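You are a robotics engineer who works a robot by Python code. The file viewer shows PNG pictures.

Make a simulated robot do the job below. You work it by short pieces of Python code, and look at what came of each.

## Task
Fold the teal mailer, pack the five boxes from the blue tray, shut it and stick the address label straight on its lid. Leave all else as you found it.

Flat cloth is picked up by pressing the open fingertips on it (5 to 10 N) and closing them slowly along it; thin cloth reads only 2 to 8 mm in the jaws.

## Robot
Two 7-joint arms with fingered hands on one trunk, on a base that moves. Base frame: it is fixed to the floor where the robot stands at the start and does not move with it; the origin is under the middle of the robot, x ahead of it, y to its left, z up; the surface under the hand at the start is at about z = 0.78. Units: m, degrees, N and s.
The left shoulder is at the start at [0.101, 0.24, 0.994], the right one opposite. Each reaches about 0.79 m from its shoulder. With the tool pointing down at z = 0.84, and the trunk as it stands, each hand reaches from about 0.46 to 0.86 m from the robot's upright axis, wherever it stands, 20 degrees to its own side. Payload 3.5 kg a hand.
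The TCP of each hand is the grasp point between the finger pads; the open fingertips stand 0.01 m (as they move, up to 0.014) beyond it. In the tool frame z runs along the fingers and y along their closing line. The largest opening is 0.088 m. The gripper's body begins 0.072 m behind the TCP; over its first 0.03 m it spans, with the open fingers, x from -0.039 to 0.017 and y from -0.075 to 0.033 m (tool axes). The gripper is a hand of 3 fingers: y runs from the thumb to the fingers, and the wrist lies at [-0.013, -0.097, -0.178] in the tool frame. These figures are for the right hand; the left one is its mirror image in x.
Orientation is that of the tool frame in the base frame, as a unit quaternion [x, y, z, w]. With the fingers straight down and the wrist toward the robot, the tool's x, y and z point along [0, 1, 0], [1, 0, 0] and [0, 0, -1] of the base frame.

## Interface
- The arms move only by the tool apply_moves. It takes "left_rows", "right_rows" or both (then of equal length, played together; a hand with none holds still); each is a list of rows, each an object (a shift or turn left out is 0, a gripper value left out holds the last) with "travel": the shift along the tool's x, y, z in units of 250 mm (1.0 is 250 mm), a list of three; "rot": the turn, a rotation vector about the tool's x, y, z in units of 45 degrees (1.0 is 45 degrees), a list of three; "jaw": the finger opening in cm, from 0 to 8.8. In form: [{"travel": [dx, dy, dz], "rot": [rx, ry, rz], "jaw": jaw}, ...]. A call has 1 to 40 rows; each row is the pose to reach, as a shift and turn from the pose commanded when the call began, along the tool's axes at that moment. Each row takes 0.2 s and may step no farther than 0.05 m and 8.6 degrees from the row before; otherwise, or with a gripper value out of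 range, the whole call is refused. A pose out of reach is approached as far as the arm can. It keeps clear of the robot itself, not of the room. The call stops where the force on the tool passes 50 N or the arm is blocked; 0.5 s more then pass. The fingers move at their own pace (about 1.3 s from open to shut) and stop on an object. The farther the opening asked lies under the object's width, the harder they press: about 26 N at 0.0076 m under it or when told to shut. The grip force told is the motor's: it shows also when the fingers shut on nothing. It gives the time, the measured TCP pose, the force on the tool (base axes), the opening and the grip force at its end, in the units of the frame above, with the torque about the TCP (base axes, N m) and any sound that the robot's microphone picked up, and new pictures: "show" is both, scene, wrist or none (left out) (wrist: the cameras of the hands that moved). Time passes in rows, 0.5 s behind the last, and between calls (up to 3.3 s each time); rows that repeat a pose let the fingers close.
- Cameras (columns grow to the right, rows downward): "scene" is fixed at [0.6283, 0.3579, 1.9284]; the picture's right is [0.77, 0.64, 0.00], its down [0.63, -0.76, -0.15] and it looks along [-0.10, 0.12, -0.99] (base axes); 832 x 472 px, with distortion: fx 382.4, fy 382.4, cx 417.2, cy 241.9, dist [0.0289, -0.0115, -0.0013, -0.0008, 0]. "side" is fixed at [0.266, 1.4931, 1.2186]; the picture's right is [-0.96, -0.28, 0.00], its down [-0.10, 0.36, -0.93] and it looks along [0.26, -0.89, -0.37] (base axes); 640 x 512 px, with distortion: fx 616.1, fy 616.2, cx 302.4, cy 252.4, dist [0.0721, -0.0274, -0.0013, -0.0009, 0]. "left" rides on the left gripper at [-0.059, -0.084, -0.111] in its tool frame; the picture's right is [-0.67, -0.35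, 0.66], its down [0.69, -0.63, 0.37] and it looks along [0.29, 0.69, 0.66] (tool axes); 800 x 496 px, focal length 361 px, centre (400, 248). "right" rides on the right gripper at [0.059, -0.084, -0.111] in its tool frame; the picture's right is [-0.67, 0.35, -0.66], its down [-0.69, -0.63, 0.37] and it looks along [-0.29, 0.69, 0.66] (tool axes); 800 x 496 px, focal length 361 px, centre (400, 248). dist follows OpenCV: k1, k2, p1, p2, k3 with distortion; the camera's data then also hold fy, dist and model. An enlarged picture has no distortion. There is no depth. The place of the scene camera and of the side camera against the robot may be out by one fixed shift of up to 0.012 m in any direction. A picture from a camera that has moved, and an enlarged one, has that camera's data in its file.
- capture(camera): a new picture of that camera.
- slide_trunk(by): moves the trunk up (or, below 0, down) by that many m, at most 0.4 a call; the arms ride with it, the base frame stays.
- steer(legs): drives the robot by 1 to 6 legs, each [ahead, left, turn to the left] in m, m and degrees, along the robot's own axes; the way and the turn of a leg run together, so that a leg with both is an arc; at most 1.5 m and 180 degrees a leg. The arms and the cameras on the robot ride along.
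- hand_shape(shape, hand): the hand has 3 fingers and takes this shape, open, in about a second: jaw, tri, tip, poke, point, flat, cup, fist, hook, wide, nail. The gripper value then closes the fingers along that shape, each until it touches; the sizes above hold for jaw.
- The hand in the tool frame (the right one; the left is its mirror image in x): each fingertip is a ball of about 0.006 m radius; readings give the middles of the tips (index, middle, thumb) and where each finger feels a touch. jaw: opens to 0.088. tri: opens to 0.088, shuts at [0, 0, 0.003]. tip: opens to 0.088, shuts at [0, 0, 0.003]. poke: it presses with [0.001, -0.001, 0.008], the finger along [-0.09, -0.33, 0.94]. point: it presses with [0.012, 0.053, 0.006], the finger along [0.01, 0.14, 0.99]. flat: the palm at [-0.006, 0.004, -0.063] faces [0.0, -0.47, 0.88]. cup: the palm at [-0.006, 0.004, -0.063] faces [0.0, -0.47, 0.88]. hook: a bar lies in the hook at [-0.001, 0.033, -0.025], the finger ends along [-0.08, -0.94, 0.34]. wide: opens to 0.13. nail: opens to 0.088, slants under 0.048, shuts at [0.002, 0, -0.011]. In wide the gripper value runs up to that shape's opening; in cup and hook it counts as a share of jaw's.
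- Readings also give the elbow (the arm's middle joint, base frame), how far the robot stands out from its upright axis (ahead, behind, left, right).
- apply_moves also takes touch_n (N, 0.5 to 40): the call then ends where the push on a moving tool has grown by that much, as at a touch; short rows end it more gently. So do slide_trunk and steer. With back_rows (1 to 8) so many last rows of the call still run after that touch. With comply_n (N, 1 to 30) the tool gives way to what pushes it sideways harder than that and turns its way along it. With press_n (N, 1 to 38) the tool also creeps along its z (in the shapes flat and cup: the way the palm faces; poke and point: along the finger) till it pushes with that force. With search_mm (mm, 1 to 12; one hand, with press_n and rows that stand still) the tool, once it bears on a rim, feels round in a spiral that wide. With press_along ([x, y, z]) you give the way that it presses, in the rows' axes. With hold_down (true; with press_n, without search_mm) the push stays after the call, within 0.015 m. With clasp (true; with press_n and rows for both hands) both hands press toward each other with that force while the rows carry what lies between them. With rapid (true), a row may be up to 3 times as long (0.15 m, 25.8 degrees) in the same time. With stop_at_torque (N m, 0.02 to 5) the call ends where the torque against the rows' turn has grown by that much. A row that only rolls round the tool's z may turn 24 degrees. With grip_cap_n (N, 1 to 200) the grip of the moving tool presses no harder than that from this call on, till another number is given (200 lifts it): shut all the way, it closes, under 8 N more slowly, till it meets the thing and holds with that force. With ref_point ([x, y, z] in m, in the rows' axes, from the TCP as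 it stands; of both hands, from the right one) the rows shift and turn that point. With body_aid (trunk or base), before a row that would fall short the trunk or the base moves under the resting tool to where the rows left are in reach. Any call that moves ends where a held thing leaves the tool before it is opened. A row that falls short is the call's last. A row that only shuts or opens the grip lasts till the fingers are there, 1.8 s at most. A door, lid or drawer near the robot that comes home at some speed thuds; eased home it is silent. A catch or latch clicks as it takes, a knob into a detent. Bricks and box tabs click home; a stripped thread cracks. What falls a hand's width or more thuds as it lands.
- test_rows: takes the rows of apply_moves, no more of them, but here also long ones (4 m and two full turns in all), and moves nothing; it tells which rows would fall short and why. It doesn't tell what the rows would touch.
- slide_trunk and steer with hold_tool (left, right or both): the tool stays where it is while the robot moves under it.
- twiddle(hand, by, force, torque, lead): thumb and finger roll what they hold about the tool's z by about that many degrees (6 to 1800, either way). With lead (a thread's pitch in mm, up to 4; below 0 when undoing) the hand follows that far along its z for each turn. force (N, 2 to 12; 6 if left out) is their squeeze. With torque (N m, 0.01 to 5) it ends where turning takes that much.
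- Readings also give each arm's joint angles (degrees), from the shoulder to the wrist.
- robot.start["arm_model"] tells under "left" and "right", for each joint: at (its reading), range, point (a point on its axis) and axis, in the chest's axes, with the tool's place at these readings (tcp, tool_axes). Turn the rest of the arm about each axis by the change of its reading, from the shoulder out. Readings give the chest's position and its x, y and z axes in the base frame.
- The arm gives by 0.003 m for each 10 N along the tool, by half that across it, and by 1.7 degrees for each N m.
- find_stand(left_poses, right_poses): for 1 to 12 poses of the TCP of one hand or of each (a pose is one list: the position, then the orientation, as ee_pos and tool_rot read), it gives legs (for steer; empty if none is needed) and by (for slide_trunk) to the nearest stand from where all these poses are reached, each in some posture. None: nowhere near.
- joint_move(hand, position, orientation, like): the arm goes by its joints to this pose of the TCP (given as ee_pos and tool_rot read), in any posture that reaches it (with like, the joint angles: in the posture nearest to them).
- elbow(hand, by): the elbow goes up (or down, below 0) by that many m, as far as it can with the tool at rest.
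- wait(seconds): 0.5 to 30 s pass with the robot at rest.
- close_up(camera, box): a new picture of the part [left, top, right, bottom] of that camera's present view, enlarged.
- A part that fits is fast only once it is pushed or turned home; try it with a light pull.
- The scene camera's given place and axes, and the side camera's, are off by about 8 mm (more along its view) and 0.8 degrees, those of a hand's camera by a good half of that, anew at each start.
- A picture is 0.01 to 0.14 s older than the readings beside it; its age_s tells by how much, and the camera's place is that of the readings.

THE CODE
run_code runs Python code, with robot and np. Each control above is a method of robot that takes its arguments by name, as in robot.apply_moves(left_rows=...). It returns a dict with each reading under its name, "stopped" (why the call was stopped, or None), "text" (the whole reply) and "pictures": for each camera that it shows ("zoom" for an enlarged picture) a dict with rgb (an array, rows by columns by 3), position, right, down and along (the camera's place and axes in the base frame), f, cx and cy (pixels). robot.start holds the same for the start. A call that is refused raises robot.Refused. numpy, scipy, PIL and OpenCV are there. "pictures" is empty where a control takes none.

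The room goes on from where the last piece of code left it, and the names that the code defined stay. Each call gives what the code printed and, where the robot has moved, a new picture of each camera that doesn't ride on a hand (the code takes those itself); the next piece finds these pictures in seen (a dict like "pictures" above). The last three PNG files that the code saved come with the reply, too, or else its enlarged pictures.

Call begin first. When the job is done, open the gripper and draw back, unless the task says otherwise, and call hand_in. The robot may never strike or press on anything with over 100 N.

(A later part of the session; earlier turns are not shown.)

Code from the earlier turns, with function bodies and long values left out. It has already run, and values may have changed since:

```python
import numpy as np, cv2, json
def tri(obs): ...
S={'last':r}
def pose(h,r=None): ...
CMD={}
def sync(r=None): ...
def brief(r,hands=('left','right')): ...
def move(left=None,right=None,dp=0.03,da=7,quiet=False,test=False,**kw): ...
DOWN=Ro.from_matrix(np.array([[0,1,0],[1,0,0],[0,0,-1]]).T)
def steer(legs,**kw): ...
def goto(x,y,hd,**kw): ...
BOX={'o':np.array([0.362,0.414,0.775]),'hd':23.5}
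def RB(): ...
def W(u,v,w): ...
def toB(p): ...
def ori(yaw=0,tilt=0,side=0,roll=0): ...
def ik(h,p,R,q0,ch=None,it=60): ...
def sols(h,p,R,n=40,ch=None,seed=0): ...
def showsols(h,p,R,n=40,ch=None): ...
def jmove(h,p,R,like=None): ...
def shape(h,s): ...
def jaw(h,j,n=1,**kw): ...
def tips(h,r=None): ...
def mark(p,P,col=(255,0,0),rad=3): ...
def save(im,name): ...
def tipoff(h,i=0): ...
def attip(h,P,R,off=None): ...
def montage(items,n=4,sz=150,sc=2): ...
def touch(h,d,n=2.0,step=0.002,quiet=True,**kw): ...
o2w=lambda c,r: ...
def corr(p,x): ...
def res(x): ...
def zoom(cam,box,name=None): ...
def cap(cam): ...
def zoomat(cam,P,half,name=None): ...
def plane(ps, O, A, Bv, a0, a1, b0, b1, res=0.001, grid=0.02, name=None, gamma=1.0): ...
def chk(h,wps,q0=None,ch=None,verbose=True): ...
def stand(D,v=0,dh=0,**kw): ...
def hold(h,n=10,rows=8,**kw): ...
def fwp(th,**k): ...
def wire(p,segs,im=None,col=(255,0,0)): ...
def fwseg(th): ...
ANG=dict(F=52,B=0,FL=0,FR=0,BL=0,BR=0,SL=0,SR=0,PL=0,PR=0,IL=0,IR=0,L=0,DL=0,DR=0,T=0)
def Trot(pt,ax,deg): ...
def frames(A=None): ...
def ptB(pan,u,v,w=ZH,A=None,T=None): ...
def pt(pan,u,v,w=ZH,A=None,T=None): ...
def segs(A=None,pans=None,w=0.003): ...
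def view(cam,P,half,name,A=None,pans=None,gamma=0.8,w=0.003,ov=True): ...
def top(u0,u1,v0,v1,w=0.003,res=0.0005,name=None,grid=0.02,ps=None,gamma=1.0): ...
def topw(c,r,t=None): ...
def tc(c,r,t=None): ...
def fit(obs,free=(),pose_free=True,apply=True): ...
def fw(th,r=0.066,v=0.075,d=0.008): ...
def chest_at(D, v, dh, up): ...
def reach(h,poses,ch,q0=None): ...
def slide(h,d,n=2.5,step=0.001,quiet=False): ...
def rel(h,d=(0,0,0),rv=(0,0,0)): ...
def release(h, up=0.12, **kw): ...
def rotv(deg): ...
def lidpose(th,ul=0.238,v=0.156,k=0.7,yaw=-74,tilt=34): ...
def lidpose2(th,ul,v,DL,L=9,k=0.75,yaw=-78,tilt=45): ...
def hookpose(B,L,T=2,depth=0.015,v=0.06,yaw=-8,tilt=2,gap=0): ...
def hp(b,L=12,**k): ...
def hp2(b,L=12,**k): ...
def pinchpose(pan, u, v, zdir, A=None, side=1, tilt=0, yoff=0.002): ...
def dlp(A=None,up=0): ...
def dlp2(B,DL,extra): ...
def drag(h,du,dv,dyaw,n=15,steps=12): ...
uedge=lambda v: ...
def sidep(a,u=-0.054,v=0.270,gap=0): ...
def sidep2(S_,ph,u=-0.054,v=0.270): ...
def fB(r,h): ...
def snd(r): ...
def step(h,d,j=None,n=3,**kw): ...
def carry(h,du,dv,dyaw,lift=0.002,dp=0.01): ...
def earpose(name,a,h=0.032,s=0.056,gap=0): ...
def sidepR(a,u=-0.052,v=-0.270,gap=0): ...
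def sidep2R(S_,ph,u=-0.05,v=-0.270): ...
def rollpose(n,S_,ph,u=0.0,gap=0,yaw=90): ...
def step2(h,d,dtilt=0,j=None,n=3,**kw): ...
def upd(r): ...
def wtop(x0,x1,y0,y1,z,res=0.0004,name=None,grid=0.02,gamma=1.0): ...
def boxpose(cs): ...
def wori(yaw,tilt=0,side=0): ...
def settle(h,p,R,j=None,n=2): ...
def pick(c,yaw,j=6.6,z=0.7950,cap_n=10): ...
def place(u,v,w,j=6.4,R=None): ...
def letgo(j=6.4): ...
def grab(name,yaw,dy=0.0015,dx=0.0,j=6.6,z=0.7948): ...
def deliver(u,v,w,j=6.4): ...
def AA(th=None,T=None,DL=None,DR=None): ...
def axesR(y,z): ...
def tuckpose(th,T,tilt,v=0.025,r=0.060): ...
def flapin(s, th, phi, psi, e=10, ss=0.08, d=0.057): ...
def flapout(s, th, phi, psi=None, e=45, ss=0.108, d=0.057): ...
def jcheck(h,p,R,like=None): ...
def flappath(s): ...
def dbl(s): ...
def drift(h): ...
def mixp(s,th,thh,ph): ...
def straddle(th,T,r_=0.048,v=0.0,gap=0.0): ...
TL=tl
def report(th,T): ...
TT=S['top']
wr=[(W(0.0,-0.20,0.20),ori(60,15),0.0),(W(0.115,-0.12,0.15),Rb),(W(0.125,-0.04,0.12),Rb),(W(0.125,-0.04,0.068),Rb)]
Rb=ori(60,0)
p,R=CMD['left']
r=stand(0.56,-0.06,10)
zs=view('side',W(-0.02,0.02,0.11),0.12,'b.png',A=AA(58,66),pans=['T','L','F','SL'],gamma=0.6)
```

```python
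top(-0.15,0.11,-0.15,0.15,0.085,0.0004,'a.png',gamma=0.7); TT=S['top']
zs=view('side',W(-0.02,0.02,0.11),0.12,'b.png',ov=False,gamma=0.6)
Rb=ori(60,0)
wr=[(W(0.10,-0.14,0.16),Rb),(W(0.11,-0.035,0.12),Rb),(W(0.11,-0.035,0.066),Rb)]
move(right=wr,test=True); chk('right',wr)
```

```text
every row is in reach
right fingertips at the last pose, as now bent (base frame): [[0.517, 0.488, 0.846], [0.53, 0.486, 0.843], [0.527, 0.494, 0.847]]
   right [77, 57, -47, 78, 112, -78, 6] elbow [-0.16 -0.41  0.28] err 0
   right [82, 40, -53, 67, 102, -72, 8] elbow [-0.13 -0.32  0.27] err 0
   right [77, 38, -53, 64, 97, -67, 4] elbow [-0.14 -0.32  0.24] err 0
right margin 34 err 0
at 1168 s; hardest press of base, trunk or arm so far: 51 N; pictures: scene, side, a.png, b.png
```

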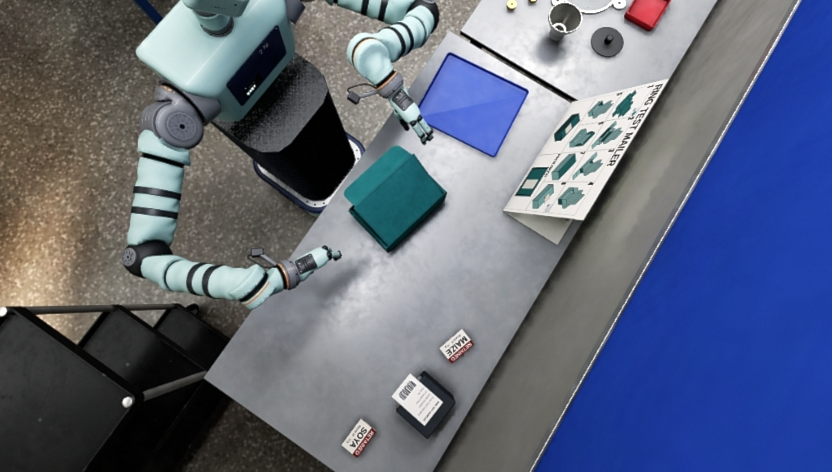

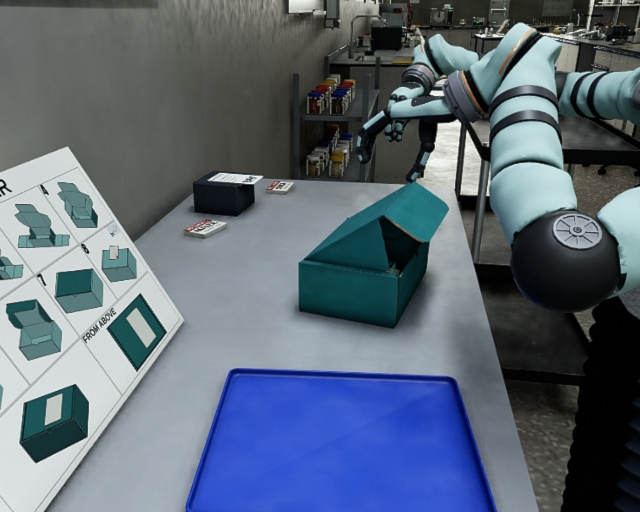

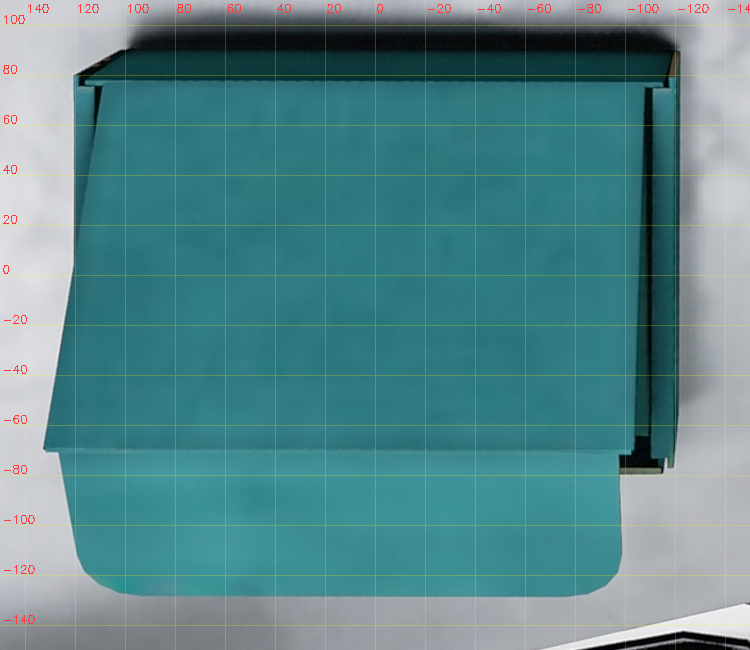

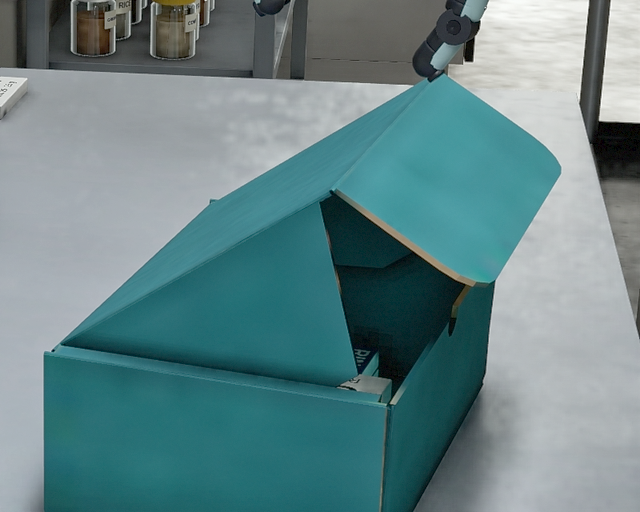

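```python
S['top']=TT; ANG.update(AA(53,66))
fit([(tc(662,471),'F',(-159.5,-116,1.5)),(tc(673,464),'SR',(-78,-202.5,0)),(tc(75,76),'SL',(78,202.5,0)),(tc(44,449),'L',(310,108,0)),(tc(633,450),'L',(310,-108,0)),(tc(668,82),'B',(160.5,-116,0)),(tc(142,595),'T',(387,83,0)),(tc(572,597),'T',(387,-83,0)),
     ((zs,331,191),'L',(310,108,0)),((zs,484,286),'T',(387,83,1.5)),((zs,391,404),'F',(-159.5,116,1.5)),((zs,45,354),'SL',(78,202.5,0))],free=['L','T','F','B'])
print('theta',ANG['B']+ANG['L']-90); report(55,105)
wr=[(W(0.10,-0.14,0.16),Rb,0.8),(W(0.112,-0.035,0.12),Rb)]
r=move(right=wr,quiet=True); settle('right',*wr[-1])
r=move(right=(W(0.110,-0.035,0.068),Rb),dp=0.005,touch_n=2,quiet=True); CMD['right']=pose('right')
for u in np.arange(0.104,0.083,-0.002):
    r=move(right=(W(u,-0.035,0.068),Rb),quiet=True); 
    if r.get('right_touch') and any(x is not None for x in r['right_touch']): break
print(u,toB(pose('right')[0]),r.get('right_touch'),fB(r,'right'))
view('side',W(0.02,0.0,0.11),0.15,'b.png',pans=['T','L','F','SL'],gamma=0.6)
view('scene',W(0.02,0,0.1),0.16,'a.png',pans=['T','L','SL','SR','B'])
```

```text
shift [ 1.7 -0.2 -0.3] hd -6.2 {'L': np.float64(52.7), 'T': np.float64(68.0), 'F': np.float64(88.2), 'B': np.float64(91.8)} res [-0.5  0.7 -1.6 -0.3  0.5  0.4  0.4  0.4  0.  -0.1  0.5 -0.7  2.  -0.
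  0.8  1.  -0.3 -0.6  3.3  0.3  0.1  0.1 -0.6 -0.6]
theta 54.488651908453164
55 105 tip [-0.0758  0.      0.0989] wall [-0.0782  0.      0.084 ] rho 0.1509 D 0.1526
0.08399999999999998 [ 0.08639172 -0.03522132  0.0664    ] None [ 1.4 -0.5  0.9]
at 1180 s; hardest press of base, trunk or arm so far: 51 N; pictures: scene, side, b.png, a.png
```

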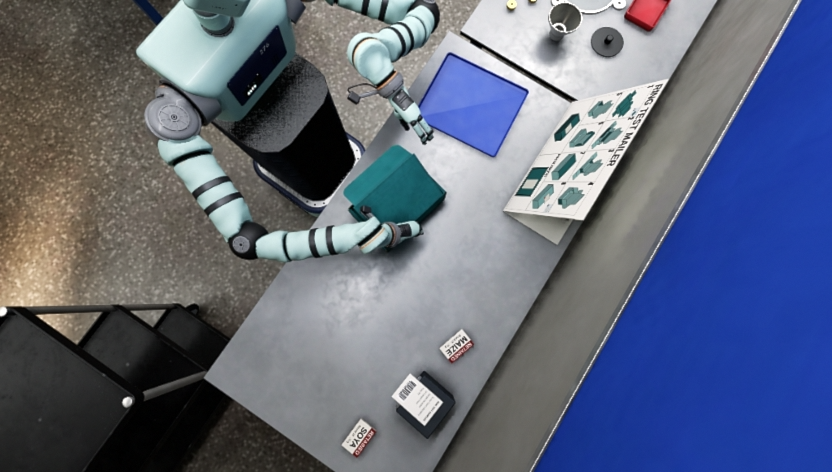

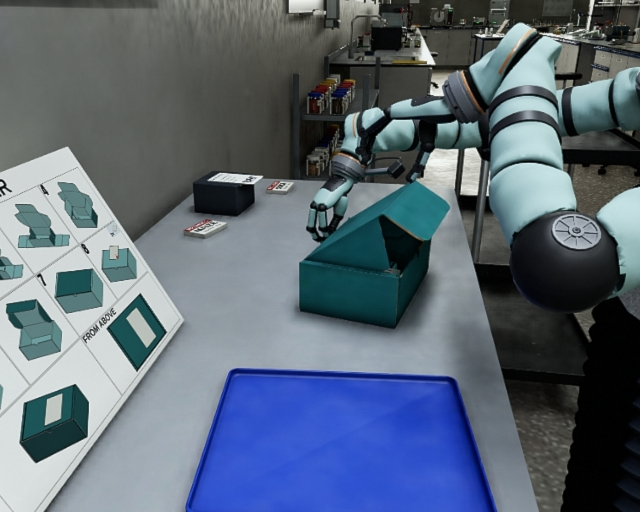

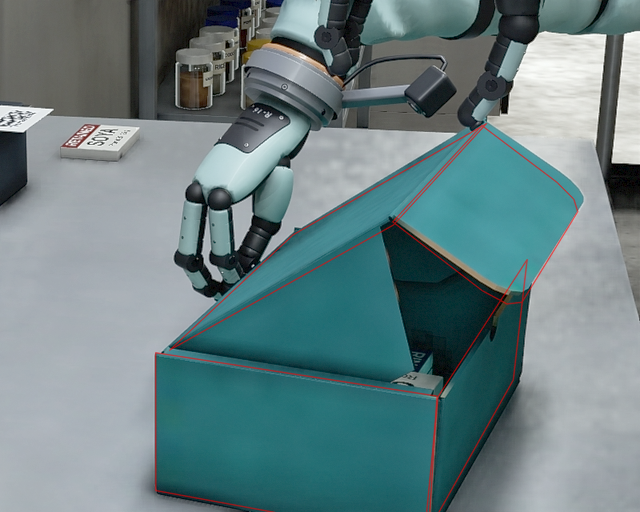

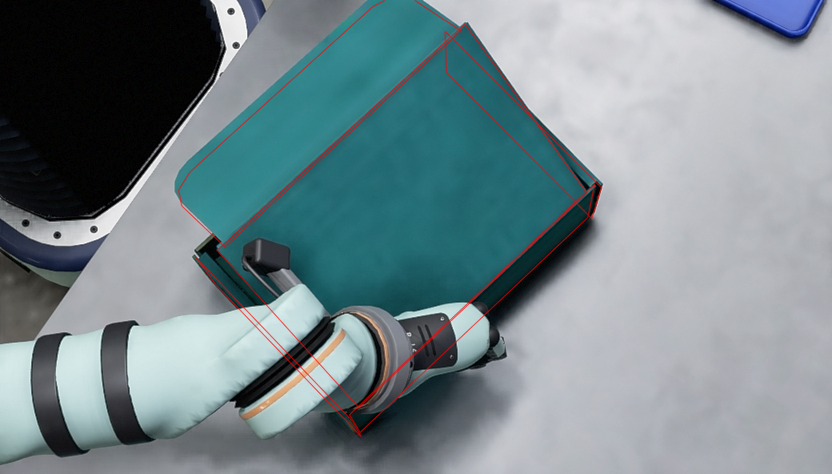

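```python
BOX['o']=BOX['o']+RB().apply([-0.0008,0,0])
def strad2(th,T,r_=0.046,v=-0.012,extra=3.0,gap=0.0):
    (p,R),a,ti=straddle(th,T,r_,v,gap); t=TL[2]*[0,1,1]; Pt=p+R.apply(t); R2=ori(0,ti+extra); return (Pt-R2.apply(t),R2)
w=strad2(54.5,68)
r=move(left=[(W(-0.06,0.0,0.23),w[1]),(w[0]+[0,0,0.02],w[1])],quiet=True); settle('left',w[0]+[0,0,0.008],w[1])
for th,T in ((54.5,68),(54.5,76),(54.5,84),(54.5,92),(54.5,99),(55,105)):
    w=strad2(th,T); r=move(left=w,dp=0.002,da=2,quiet=True); print(fB(r,'left'),fB(r,'right'),r.get('left_touch'))
    if np.linalg.norm(r['left_wrist_force'])>10: break
print(toB(pose('left')[0]),toB(w[0]))
A=AA(55,105)
zs=view('side',W(-0.06,0.05,0.10),0.07,'b.png',A=A,pans=['T','L','F','SL'],gamma=0.6)
view('scene',W(0.0,0,0.1),0.16,'a.png',A=A,pans=['T','L','SL','SR','B'])
view('left',W(-0.078,-0.07,0.09),0.06,'c.png',ov=False,gamma=0.6)
```

```text
[ 0.3 -0.4  1.6] [ 1.2 -0.6  0.5] [None, None, [-0.0007, -0.0318, 0.0081]]
[-1.  -0.4  1.2] [ 0.7 -1.1  0.1] [None, None, [0.0002, -0.0322, 0.0087]]
[-2.7  0.5  1.4] [0.6 0.9 0. ] [None, None, [0.0004, -0.0318, 0.0066]]
[-3.1  0.2  1.8] [ 1.3 -0.3 -0.3] [None, None, [-0.0001, -0.0317, 0.0066]]
[-2.7  0.3  2.3] [1.9 1.3 0.3] [None, None, [0.0, -0.0306, 0.0059]]
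[-2.1 -0.7  2.2] [3.7 0.3 0.6] [None, None, [-0.0006, -0.0299, 0.0064]]
[-0.04377068 -0.0130373   0.1478    ] [-0.04114889 -0.012       0.14597783]
at 1190 s; hardest press of base, trunk or arm so far: 51 N; pictures: scene, side, b.png, a.png, c.png
```

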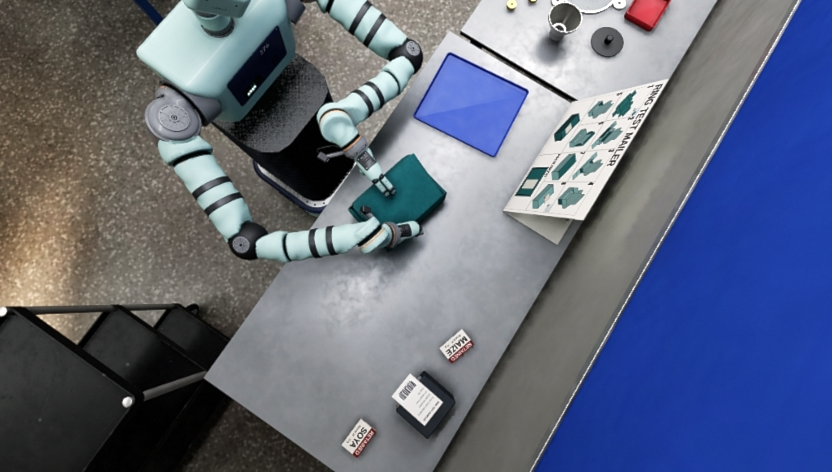

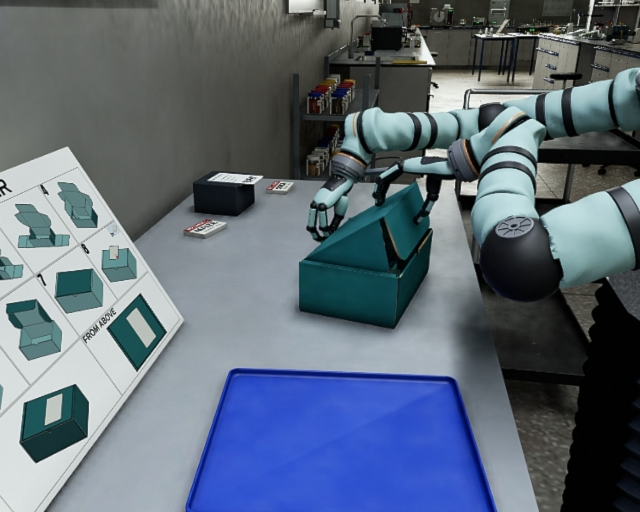

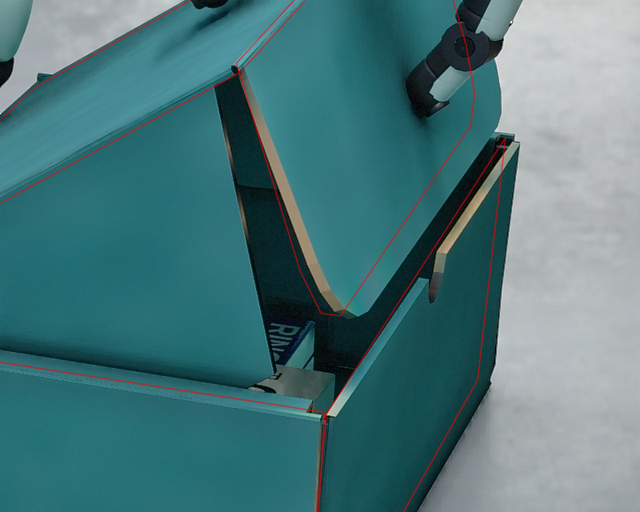

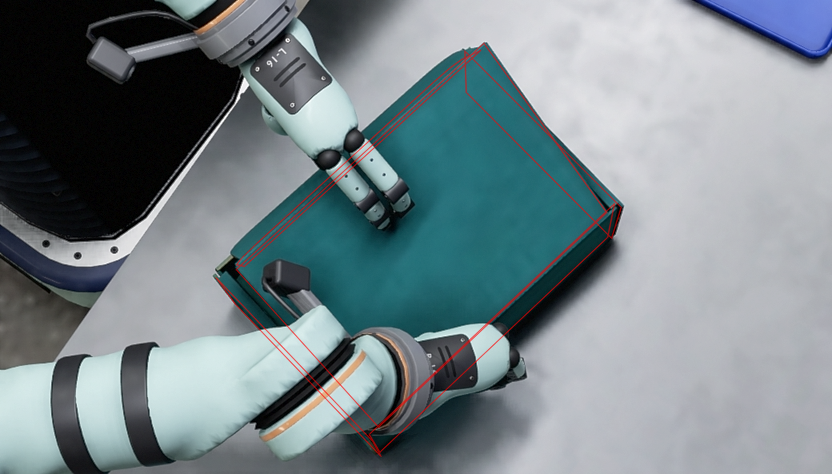

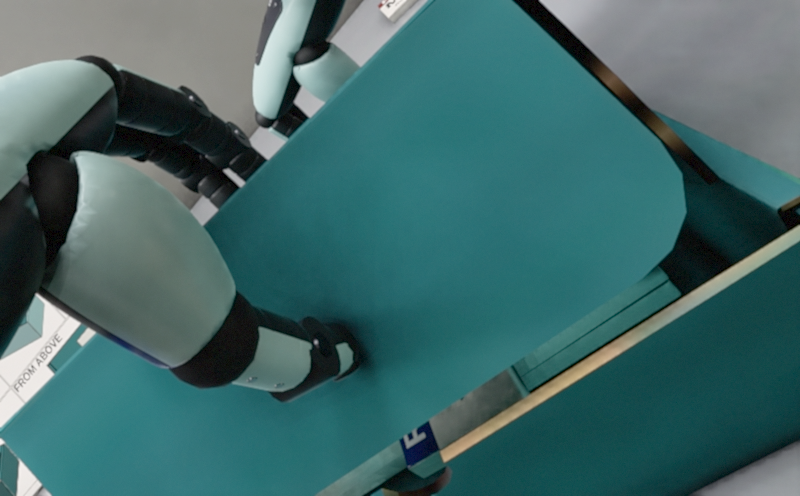

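```python
for th,T in ((56,107),(58.5,107.5)):
    w=strad2(th,T,extra=1.5); r=move(left=w,dp=0.002,da=2,quiet=True); print(fB(r,'left'),fB(r,'right'),r.get('left_touch'))
view('side',W(-0.07,0.05,0.095),0.05,'a.png',ov=False,gamma=0.6)
for th,T in ((60.5,107.5),(62.5,107.5)):
    w=strad2(th,T,extra=0); r=move(left=w,dp=0.001,da=1,quiet=True,touch_n=4); print(fB(r,'left'),fB(r,'right'),r.get('left_touch'),r['stopped'])
    if r['stopped']: break
print(toB(pose('left')[0]),toB(w[0]))
view('side',W(-0.07,0.05,0.095),0.05,'b.png',ov=False,gamma=0.6)
view('left',W(-0.078,-0.07,0.09),0.06,'c.png',ov=False,gamma=0.6)
```

```text
[-2.8  0.7  1.9] [4.  0.6 1.6] [None, None, [-0.0003, -0.0317, 0.0067]]
[-2.5 -0.3  2.2] [3.5 1.  1. ] [None, None, [0.001, -0.0295, 0.0054]]
[-2.   1.1  1. ] [5.2 0.5 1.3] [None, None, [0.0001, -0.0311, 0.0052]] None
[-3.4  0.1  2.2] [ 3.8 -0.8  1. ] [None, None, [-0.0009, -0.0299, 0.0061]] None
[-0.04611983 -0.01178371  0.1294    ] [-0.04510663 -0.012       0.12801145]
at 1195 s; hardest press of base, trunk or arm so far: 51 N; pictures: scene, side, a.png, b.png, c.png
```

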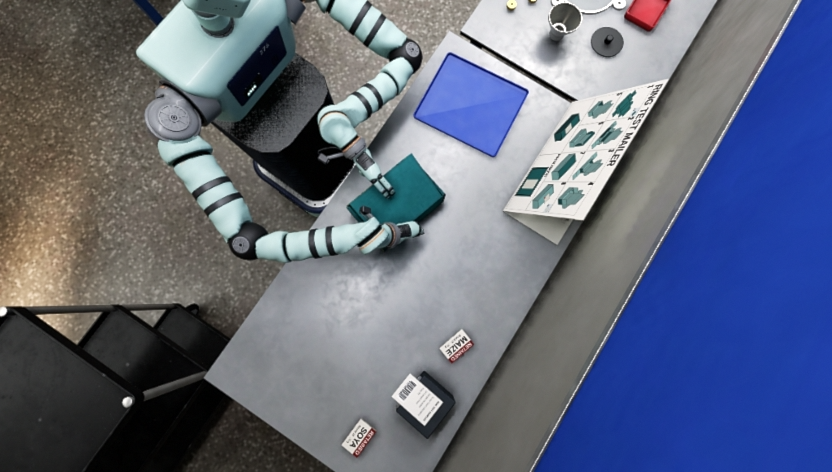

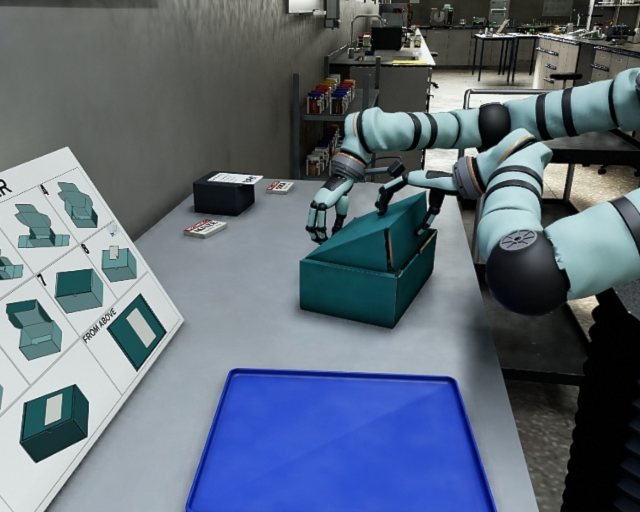

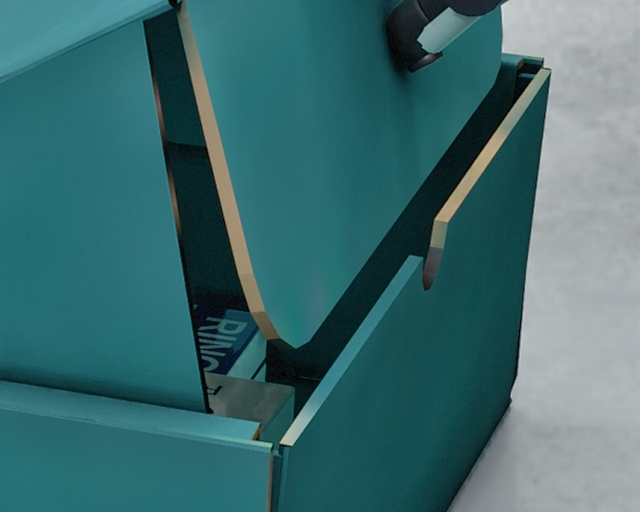

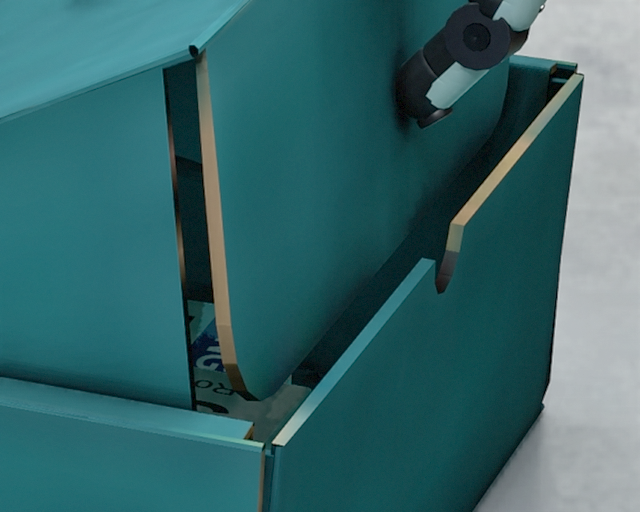

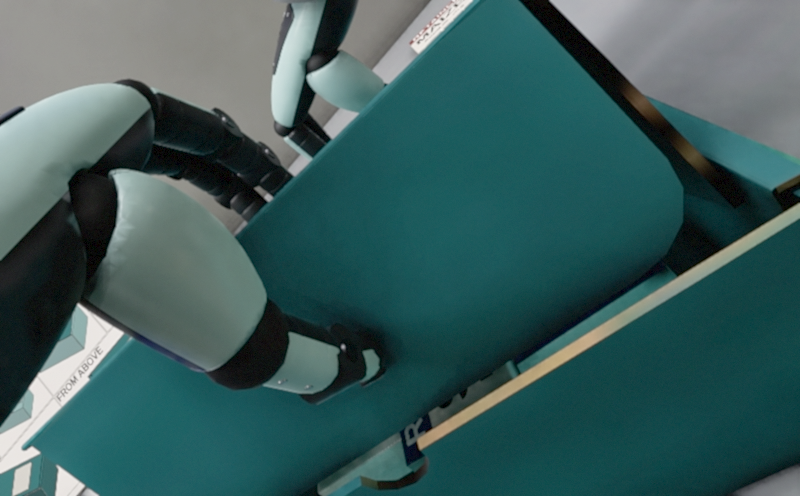

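```python
print(toB(pose('right')[0]),toB(CMD['right'][0])); brief(S['last'])
top(-0.13,0.13,-0.15,0.15,0.085,0.0004,'a.png',gamma=0.7); TT=S['top']
zs=view('side',W(-0.02,0.02,0.11),0.12,'b.png',ov=False,gamma=0.6)
```

```text
[ 0.08468893 -0.03810855  0.068     ] [ 0.0848 -0.035   0.068 ]
left: p=[0.3715, 0.5308, 0.9094] F=[-3.4, 0.5, 2.2] w=0.0548 g=0.1 q=[71.9, 25.7, -63.0, 116.4, 41.2, -115.0, 114.2]
right: p=[0.4987, 0.4905, 0.848] F=[3.7, -1.2, 1.0] w=0.0081 g=0.0 q=[74.3, 41.6, -52.1, 74.9, 94.3, -67.7, 10.5]
  > left_touch: [-, -, [-0.0009, -0.0299, 0.0061]]
  > right_touch: [-, -, [0.0074, -0.0232, -0.0175]]
  > left joints allow a turn about the tool's z of: [80.0, -60.0]
at 1195 s; hardest press of base, trunk or arm so far: 51 N; pictures: a.png, b.png
```

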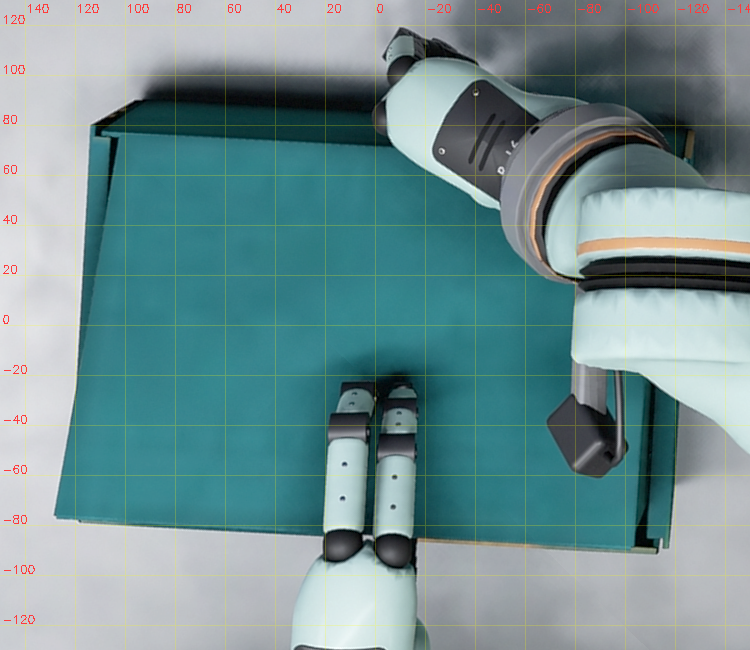

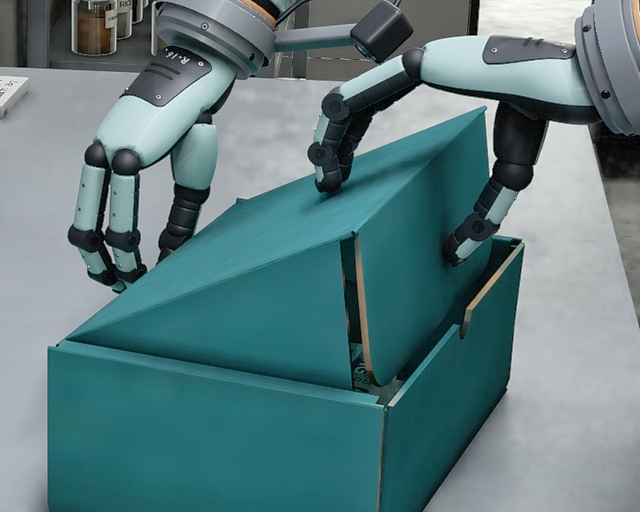

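```python
S['top']=TT; ANG.update(AA(62,109))
fit([(tc(657,550),'F',(-159.5,-116,1.5)),(tc(668,546),'SR',(-78,-202.5,0)),(tc(91,126),'SL',(78,202.5,0)),(tc(55,516),'L',(310,108,0)),(tc(634,548),'L',(310,-108,0)),(tc(102,132),'B',(160.5,116,0)),
     ((zs,352,232),'L',(310,108,0)),((zs,379,386),'T',(387,83,1.5)),((zs,390,406),'F',(-159.5,116,1.5)),((zs,49,348),'SL',(78,202.5,0)),((zs,486,106),'L',(310,-108,0)),((zs,523,244),'F',(-159.5,-116,1.5))],free=['L','T','F','B'])
th=ANG['B']+ANG['L']-90; print('theta',th); report(th,ANG['T'])
print('thumb in tuck coords',np.linalg.inv(frames()['T'])@np.r_[toB(tips('left')[2]),1]); print('finger in lid coords',np.linalg.inv(frames()['L'])@np.r_[toB(tips('left')[0]),1])
print(toB(pose('left')[0]), (RB().inv()*pose('left')[1]*DOWN.inv()).as_euler('ZYX',degrees=True))
view('side',W(-0.02,0.02,0.11),0.12,'b.png',pans=['T','L','F','SL'],gamma=0.6)
```

```text
shift [-4.9 -1.4 -3.2] hd -9.35 {'L': np.float64(60.5), 'T': np.float64(112.4), 'F': np.float64(88.2), 'B': np.float64(91.8)} res [-0.7  0.2 -1.1 -0.   0.5 -0.1  0.2  0.   0.6 -0.2  0.6 -0.1  0.5  0.1
 -0.   0.  -0.1  0.2 -0.6 -0.2  0.2 -0.3 -0.  -0.9]
theta 62.26341205434932
62.26341205434932 112.3954541447301 tip [-0.0666  0.      0.078 ] wall [-0.0782  0.      0.084 ] rho 0.1412 D 0.1526
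thumb in tuck coords [ 0.35446486 -0.01396321 -0.00613024  1.        ]
finger in lid coords [ 0.26223669 -0.01584159 -0.00910399  1.        ]
[-0.04084683 -0.01209408  0.1294    ] [  3.13658782 -27.35532286   0.17833417]
at 1195 s; hardest press of base, trunk or arm so far: 51 N; pictures: b.png
```

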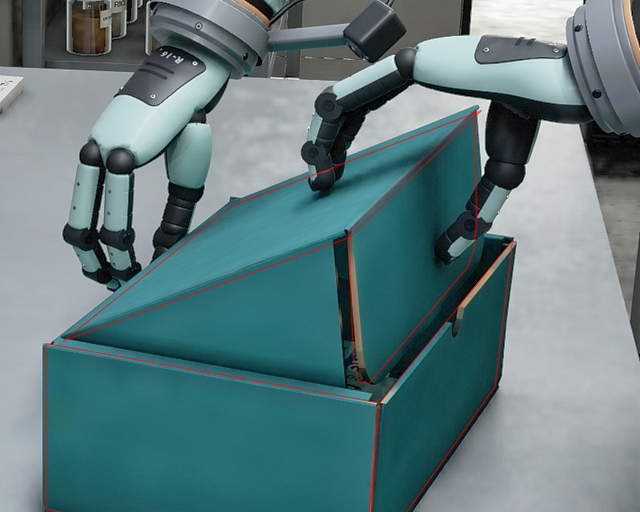

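```python
CMD['left']=pose('left')
for th,T in ((64.5,108),(67,103)):
    w=strad2(th,T,r_=0.0445,extra=0); r=move(left=w,dp=0.002,da=2,quiet=True); print(fB(r,'left'),fB(r,'right'),r.get('left_touch'))
def fing(th,a,tilt,v=-0.012,gap=0.0):
    f=((TL[0]+TL[1])/2)*[0,1,1]; R=ori(0,tilt); return (pt('L',0.310-a,v,-0.006-gap,AA(th))-R.apply(f),R)
print(straddle(67,103,0.0445)[1:])
fw=[fing(68,0.040,22),fing(70,0.040,10),fing(76,0.038,2),fing(83,0.036,-4),fing(89,0.035,-7)]
move(left=fw,test=True)
r=move(left=fw[0],dp=0.002,da=2,quiet=True); print(fB(r,'left'),fB(r,'right'),r.get('left_touch'))
CMD['right']=pose('right'); p,R=CMD['right']
r=move(right=[(p+RB().apply([0.02,0,0]),R),(p+RB().apply([0.025,-0.03,0.07]),R),(W(0.06,-0.22,0.20),R)],dp=0.015,quiet=True)
view('side',W(-0.02,0.02,0.11),0.12,'b.png',A=AA(68,100),pans=['T','L','F','SL'],gamma=0.6)
```

```text
[-1.4 -0.3  2.1] [ 3.  -1.2  1.1] [None, [0.0107, 0.029, 0.0074], [-0.0009, -0.0303, 0.006]]
[ 0.2 -0.5  1.3] [ 2.7 -0.8  0. ] [[-0.0052, 0.0293, 0.0058], [0.0081, 0.0291, 0.0058], [0.0002, -0.0289, 0.0062]]
(0.04121718320028961, np.float64(30.76001777299257))
every row is in reach
left fingertips at the last pose, as now bent (base frame): [[0.374, 0.524, 0.872], [0.375, 0.538, 0.873], [0.309, 0.539, 0.881]]
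[ 0.2 -0.9  0.7] [-0.5 -0.2  0. ] [[-0.0047, 0.0299, 0.0075], [0.0103, 0.0298, 0.0065], None]
at 1204 s; hardest press of base, trunk or arm so far: 51 N; pictures: scene, side, b.png
```

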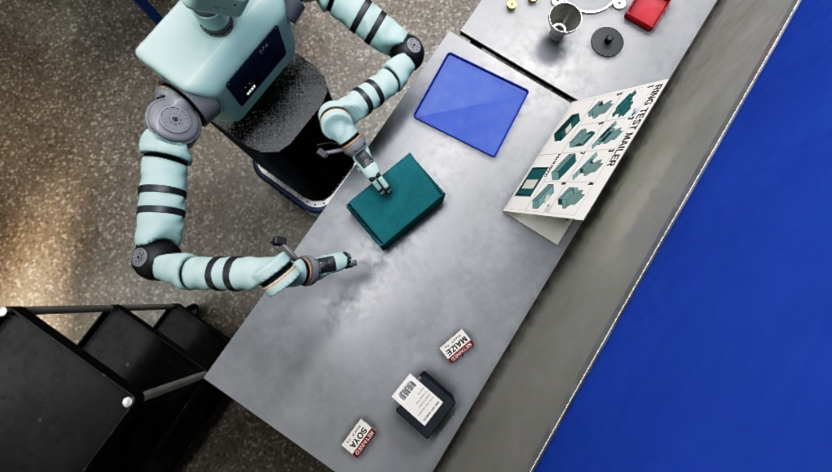

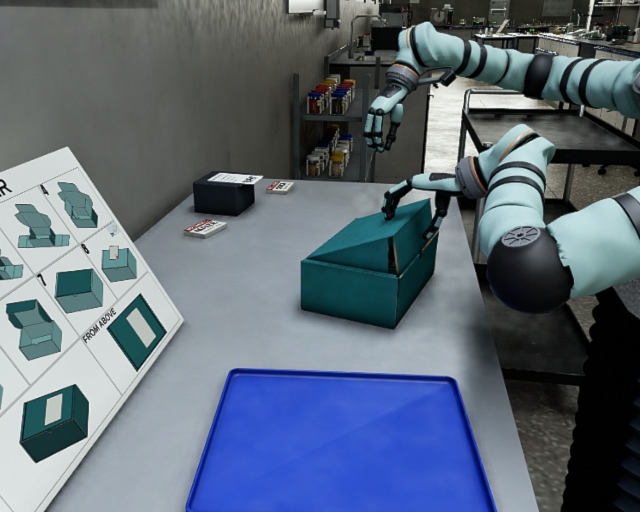

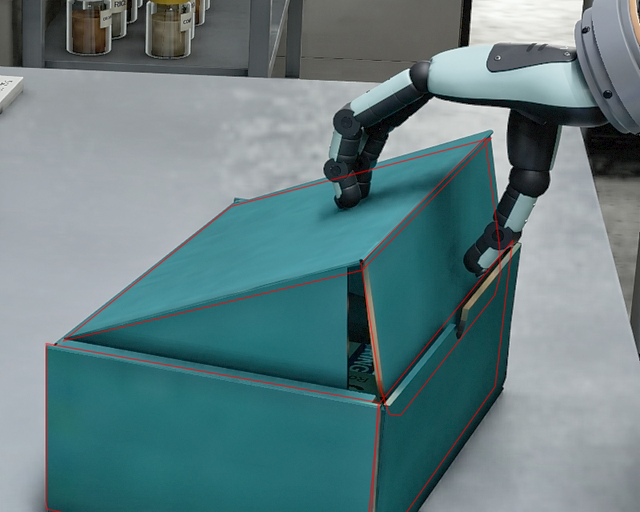

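```python
for w in fw[1:]:
    r=move(left=w,dp=0.002,da=2,quiet=True); print(fB(r,'left'),r.get('left_touch'))
    if np.linalg.norm(r['left_wrist_force'])>10: break
view('side',W(-0.02,0.02,0.09),0.12,'a.png',ov=False,gamma=0.6)
print(toB(tips('left')[0]))
r=touch('left',[0,0,-0.009],3.0,step=0.001); print(r['stopped'],fB(r,'left'),toB(tips('left')[0]),toB(tips('left')[2]),r.get('left_touch'))
view('side',W(-0.02,0.02,0.09),0.12,'b.png',ov=False,gamma=0.6)
CMD['left']=pose('left'); p,R=CMD['left']
r=move(left=[(p+[0,0,0.02],R)],dp=0.002,quiet=True)
r=move(left=[(W(-0.05,0.05,0.17),ori(-5,10)),(W(-0.09,0.22,0.24),ori(-5,5))],quiet=True)
view('side',W(-0.02,0.02,0.09),0.12,'c.png',ov=False,gamma=0.6)
```

```text
[0.8 1.1 2.2] [None, [0.0108, 0.034, 0.0099], None]
[ 1.2 -0.6  2.2] [None, [0.009, 0.0317, 0.0092], None]
[ 0.7 -0.4  2.3] [[-0.0093, 0.0355, 0.0092], [0.0087, 0.0321, 0.0091], None]
[0.  0.6 2.3] [[-0.0084, 0.0366, 0.01], [0.0072, 0.0327, 0.0102], None]
[-0.0376343  -0.01849467  0.09248132]
stopped in row 7 (left hand): the force on the tool changed by as much as was asked; the commanded pose now lies on the row's line, as far along as the tool got [0.9 0.  1.8] [-0.03984085 -0.01883303  0.09099671] [-0.10521073 -0.01441045  0.09864582] [None, [0.0082, 0.0342, 0.0113], None]
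at 1216 s; hardest press of base, trunk or arm so far: 51 N; pictures: scene, side, a.png, b.png, c.png
```

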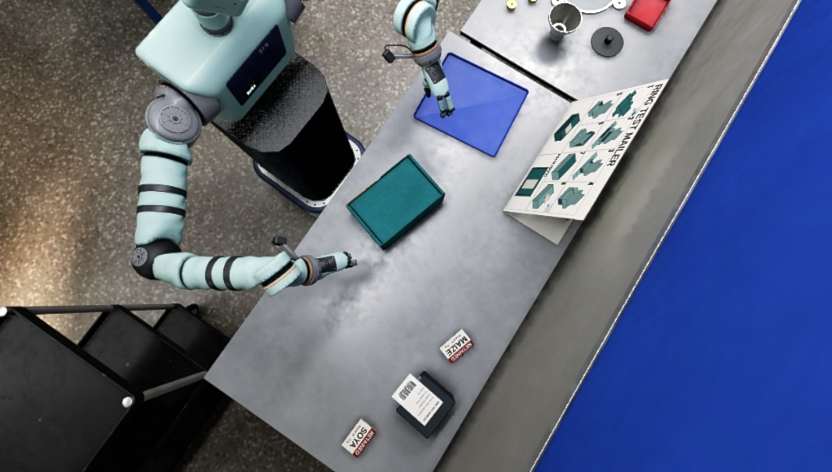

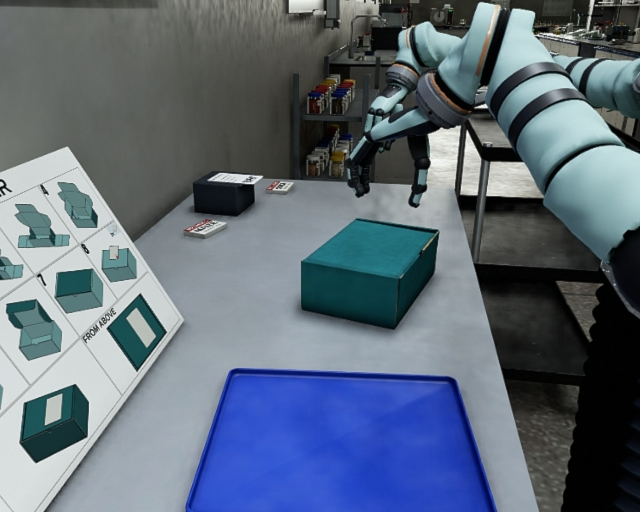

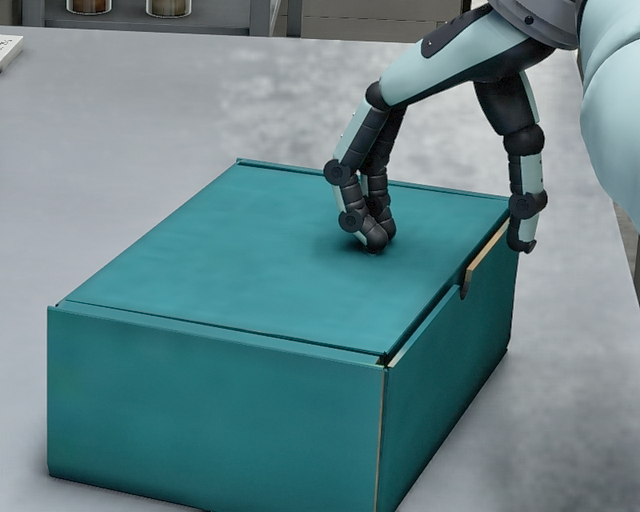

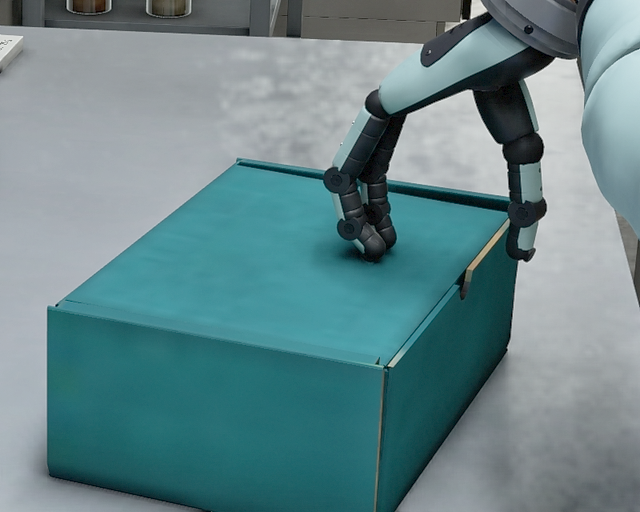

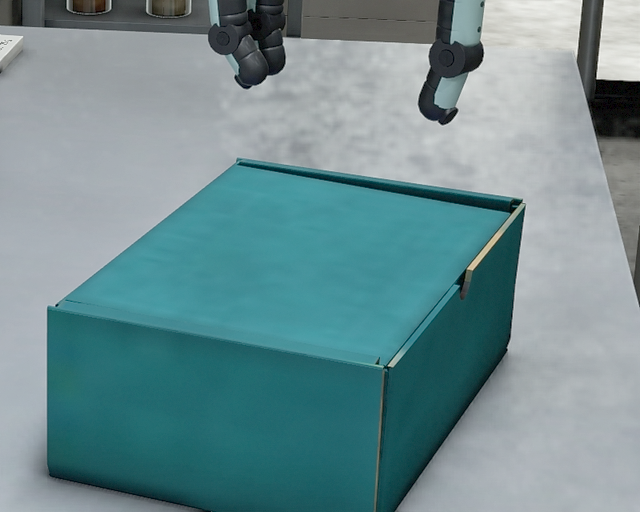

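```python
zl=view('scene',np.array([0.79,0.14,0.85]),0.10,'a.png',ov=False,gamma=1.0)
zl2=view('side',np.array([0.79,0.14,0.83]),0.11,'b.png',ov=False,gamma=0.7)
zb=zoom('side',[0,190,200,400],'c.png')
```

```text
at 1216 s; hardest press of base, trunk or arm so far: 51 N; pictures: a.png, b.png, c.png
```

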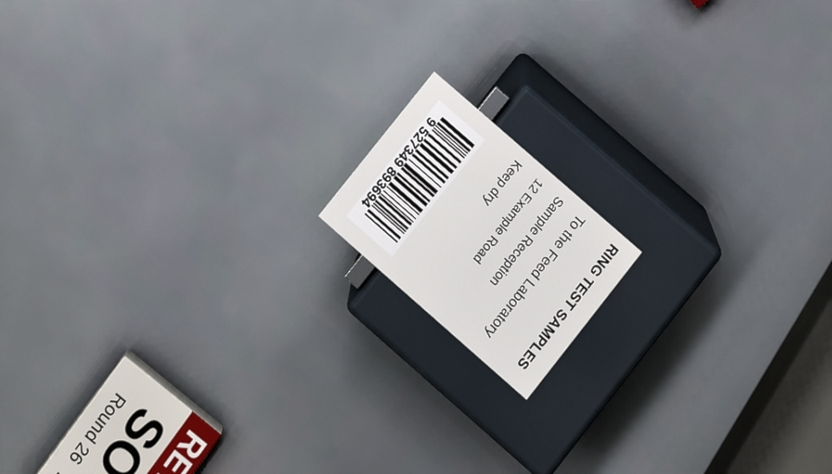

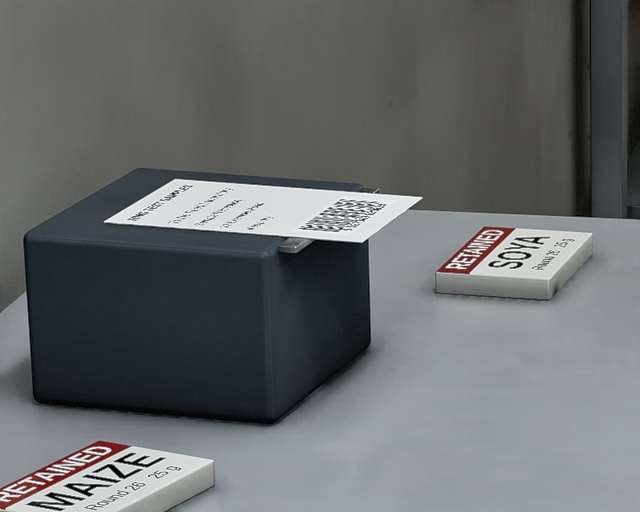

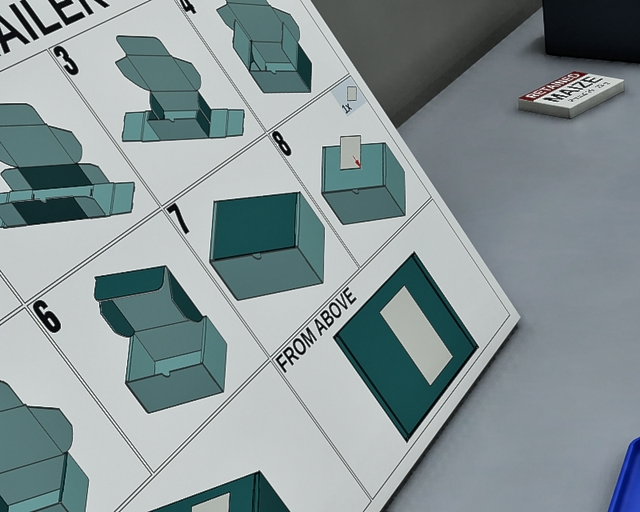

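```python
LC={}
for k,a,b in (('FL',(434,72),(362,242)),('FR',(319,215),(423,196)),('BR',(527,399),(176,180)),('BL',(641,251),(104,222))):
    LC[k]=tri([(zl,*a),(zl2,*b)]); print(k,LC[k])
zb2=zoom('side',[100,285,175,380],'a.png')
zb3=zoom('scene',[510,160,555,205],'b.png')
```

```text
FL [0.75025776 0.19825452 0.85497376]
FR [0.75017889 0.12285275 0.85580943]
BR [0.86466554 0.12231979 0.85479779]
BL [0.86428439 0.19862846 0.85517614]
at 1216 s; hardest press of base, trunk or arm so far: 51 N; pictures: a.png, b.png
```

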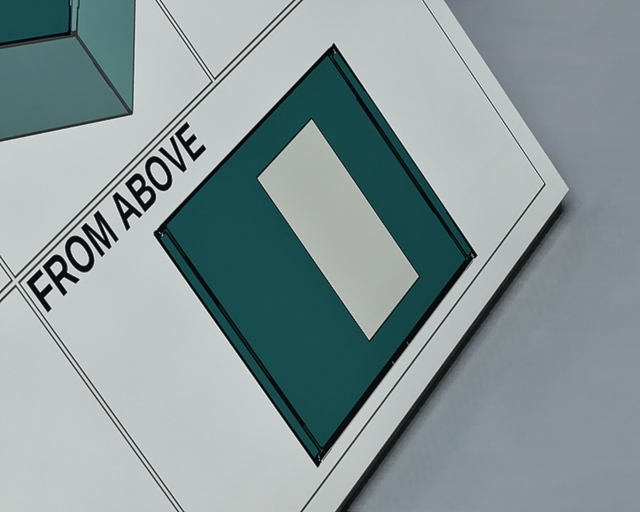

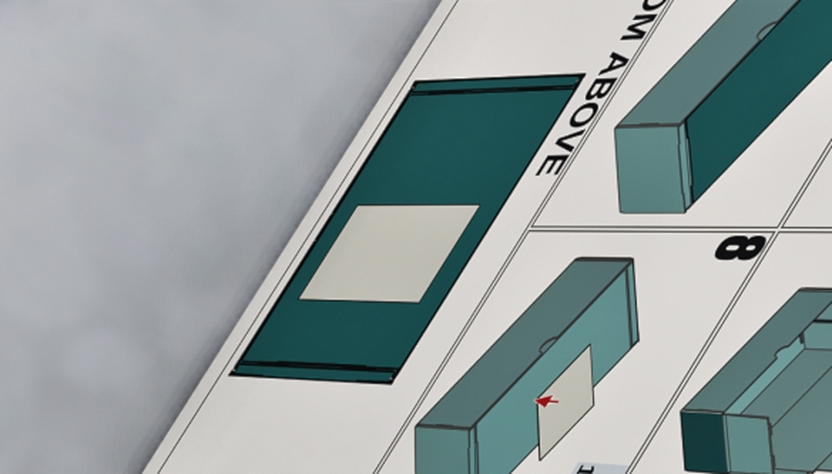

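```python
for src,lab,zz,nm in (([(154,233),(334,44),(477,256),(317,466)],[(258,178),(312,119),(419,277),(369,341)],zb2,'a.png'),([(585,73),(392,384),(229,376),(414,81)],[(479,206),(419,303),(299,299),(358,205)],zb3,'b.png')):
    dst=np.float32([(78.5,120.5),(78.5,-120.5),(-78.5,-120.5),(-78.5,120.5)])
    Hm=cv2.getPerspectiveTransform(np.float32(src),dst); q=cv2.perspectiveTransform(np.float32([lab]),Hm)[0]; print(q.round(1),q.mean(0).round(1))
    M=np.array([[0,-3,400],[-3,0,280],[0,0,1.]])@Hm; save(cv2.warpPerspective(np.ascontiguousarray(zz['rgb']),M,(800,560)),nm)
top(-0.11,0.11,-0.15,0.15,0.085,0.0004,'c.png',gamma=0.7); TT=S['top']
```

```text
[[ 56.7  16.9]
 [ 56.9 -58.5]
 [-57.1 -58. ]
 [-57.2  17.8]] [ -0.2 -20.5]
[[ 57.4  16.8]
 [ 57.7 -58.7]
 [-57.2 -57.7]
 [-57.1  18.4]] [  0.2 -20.3]
at 1216 s; hardest press of base, trunk or arm so far: 51 N; pictures: a.png, b.png, c.png
```

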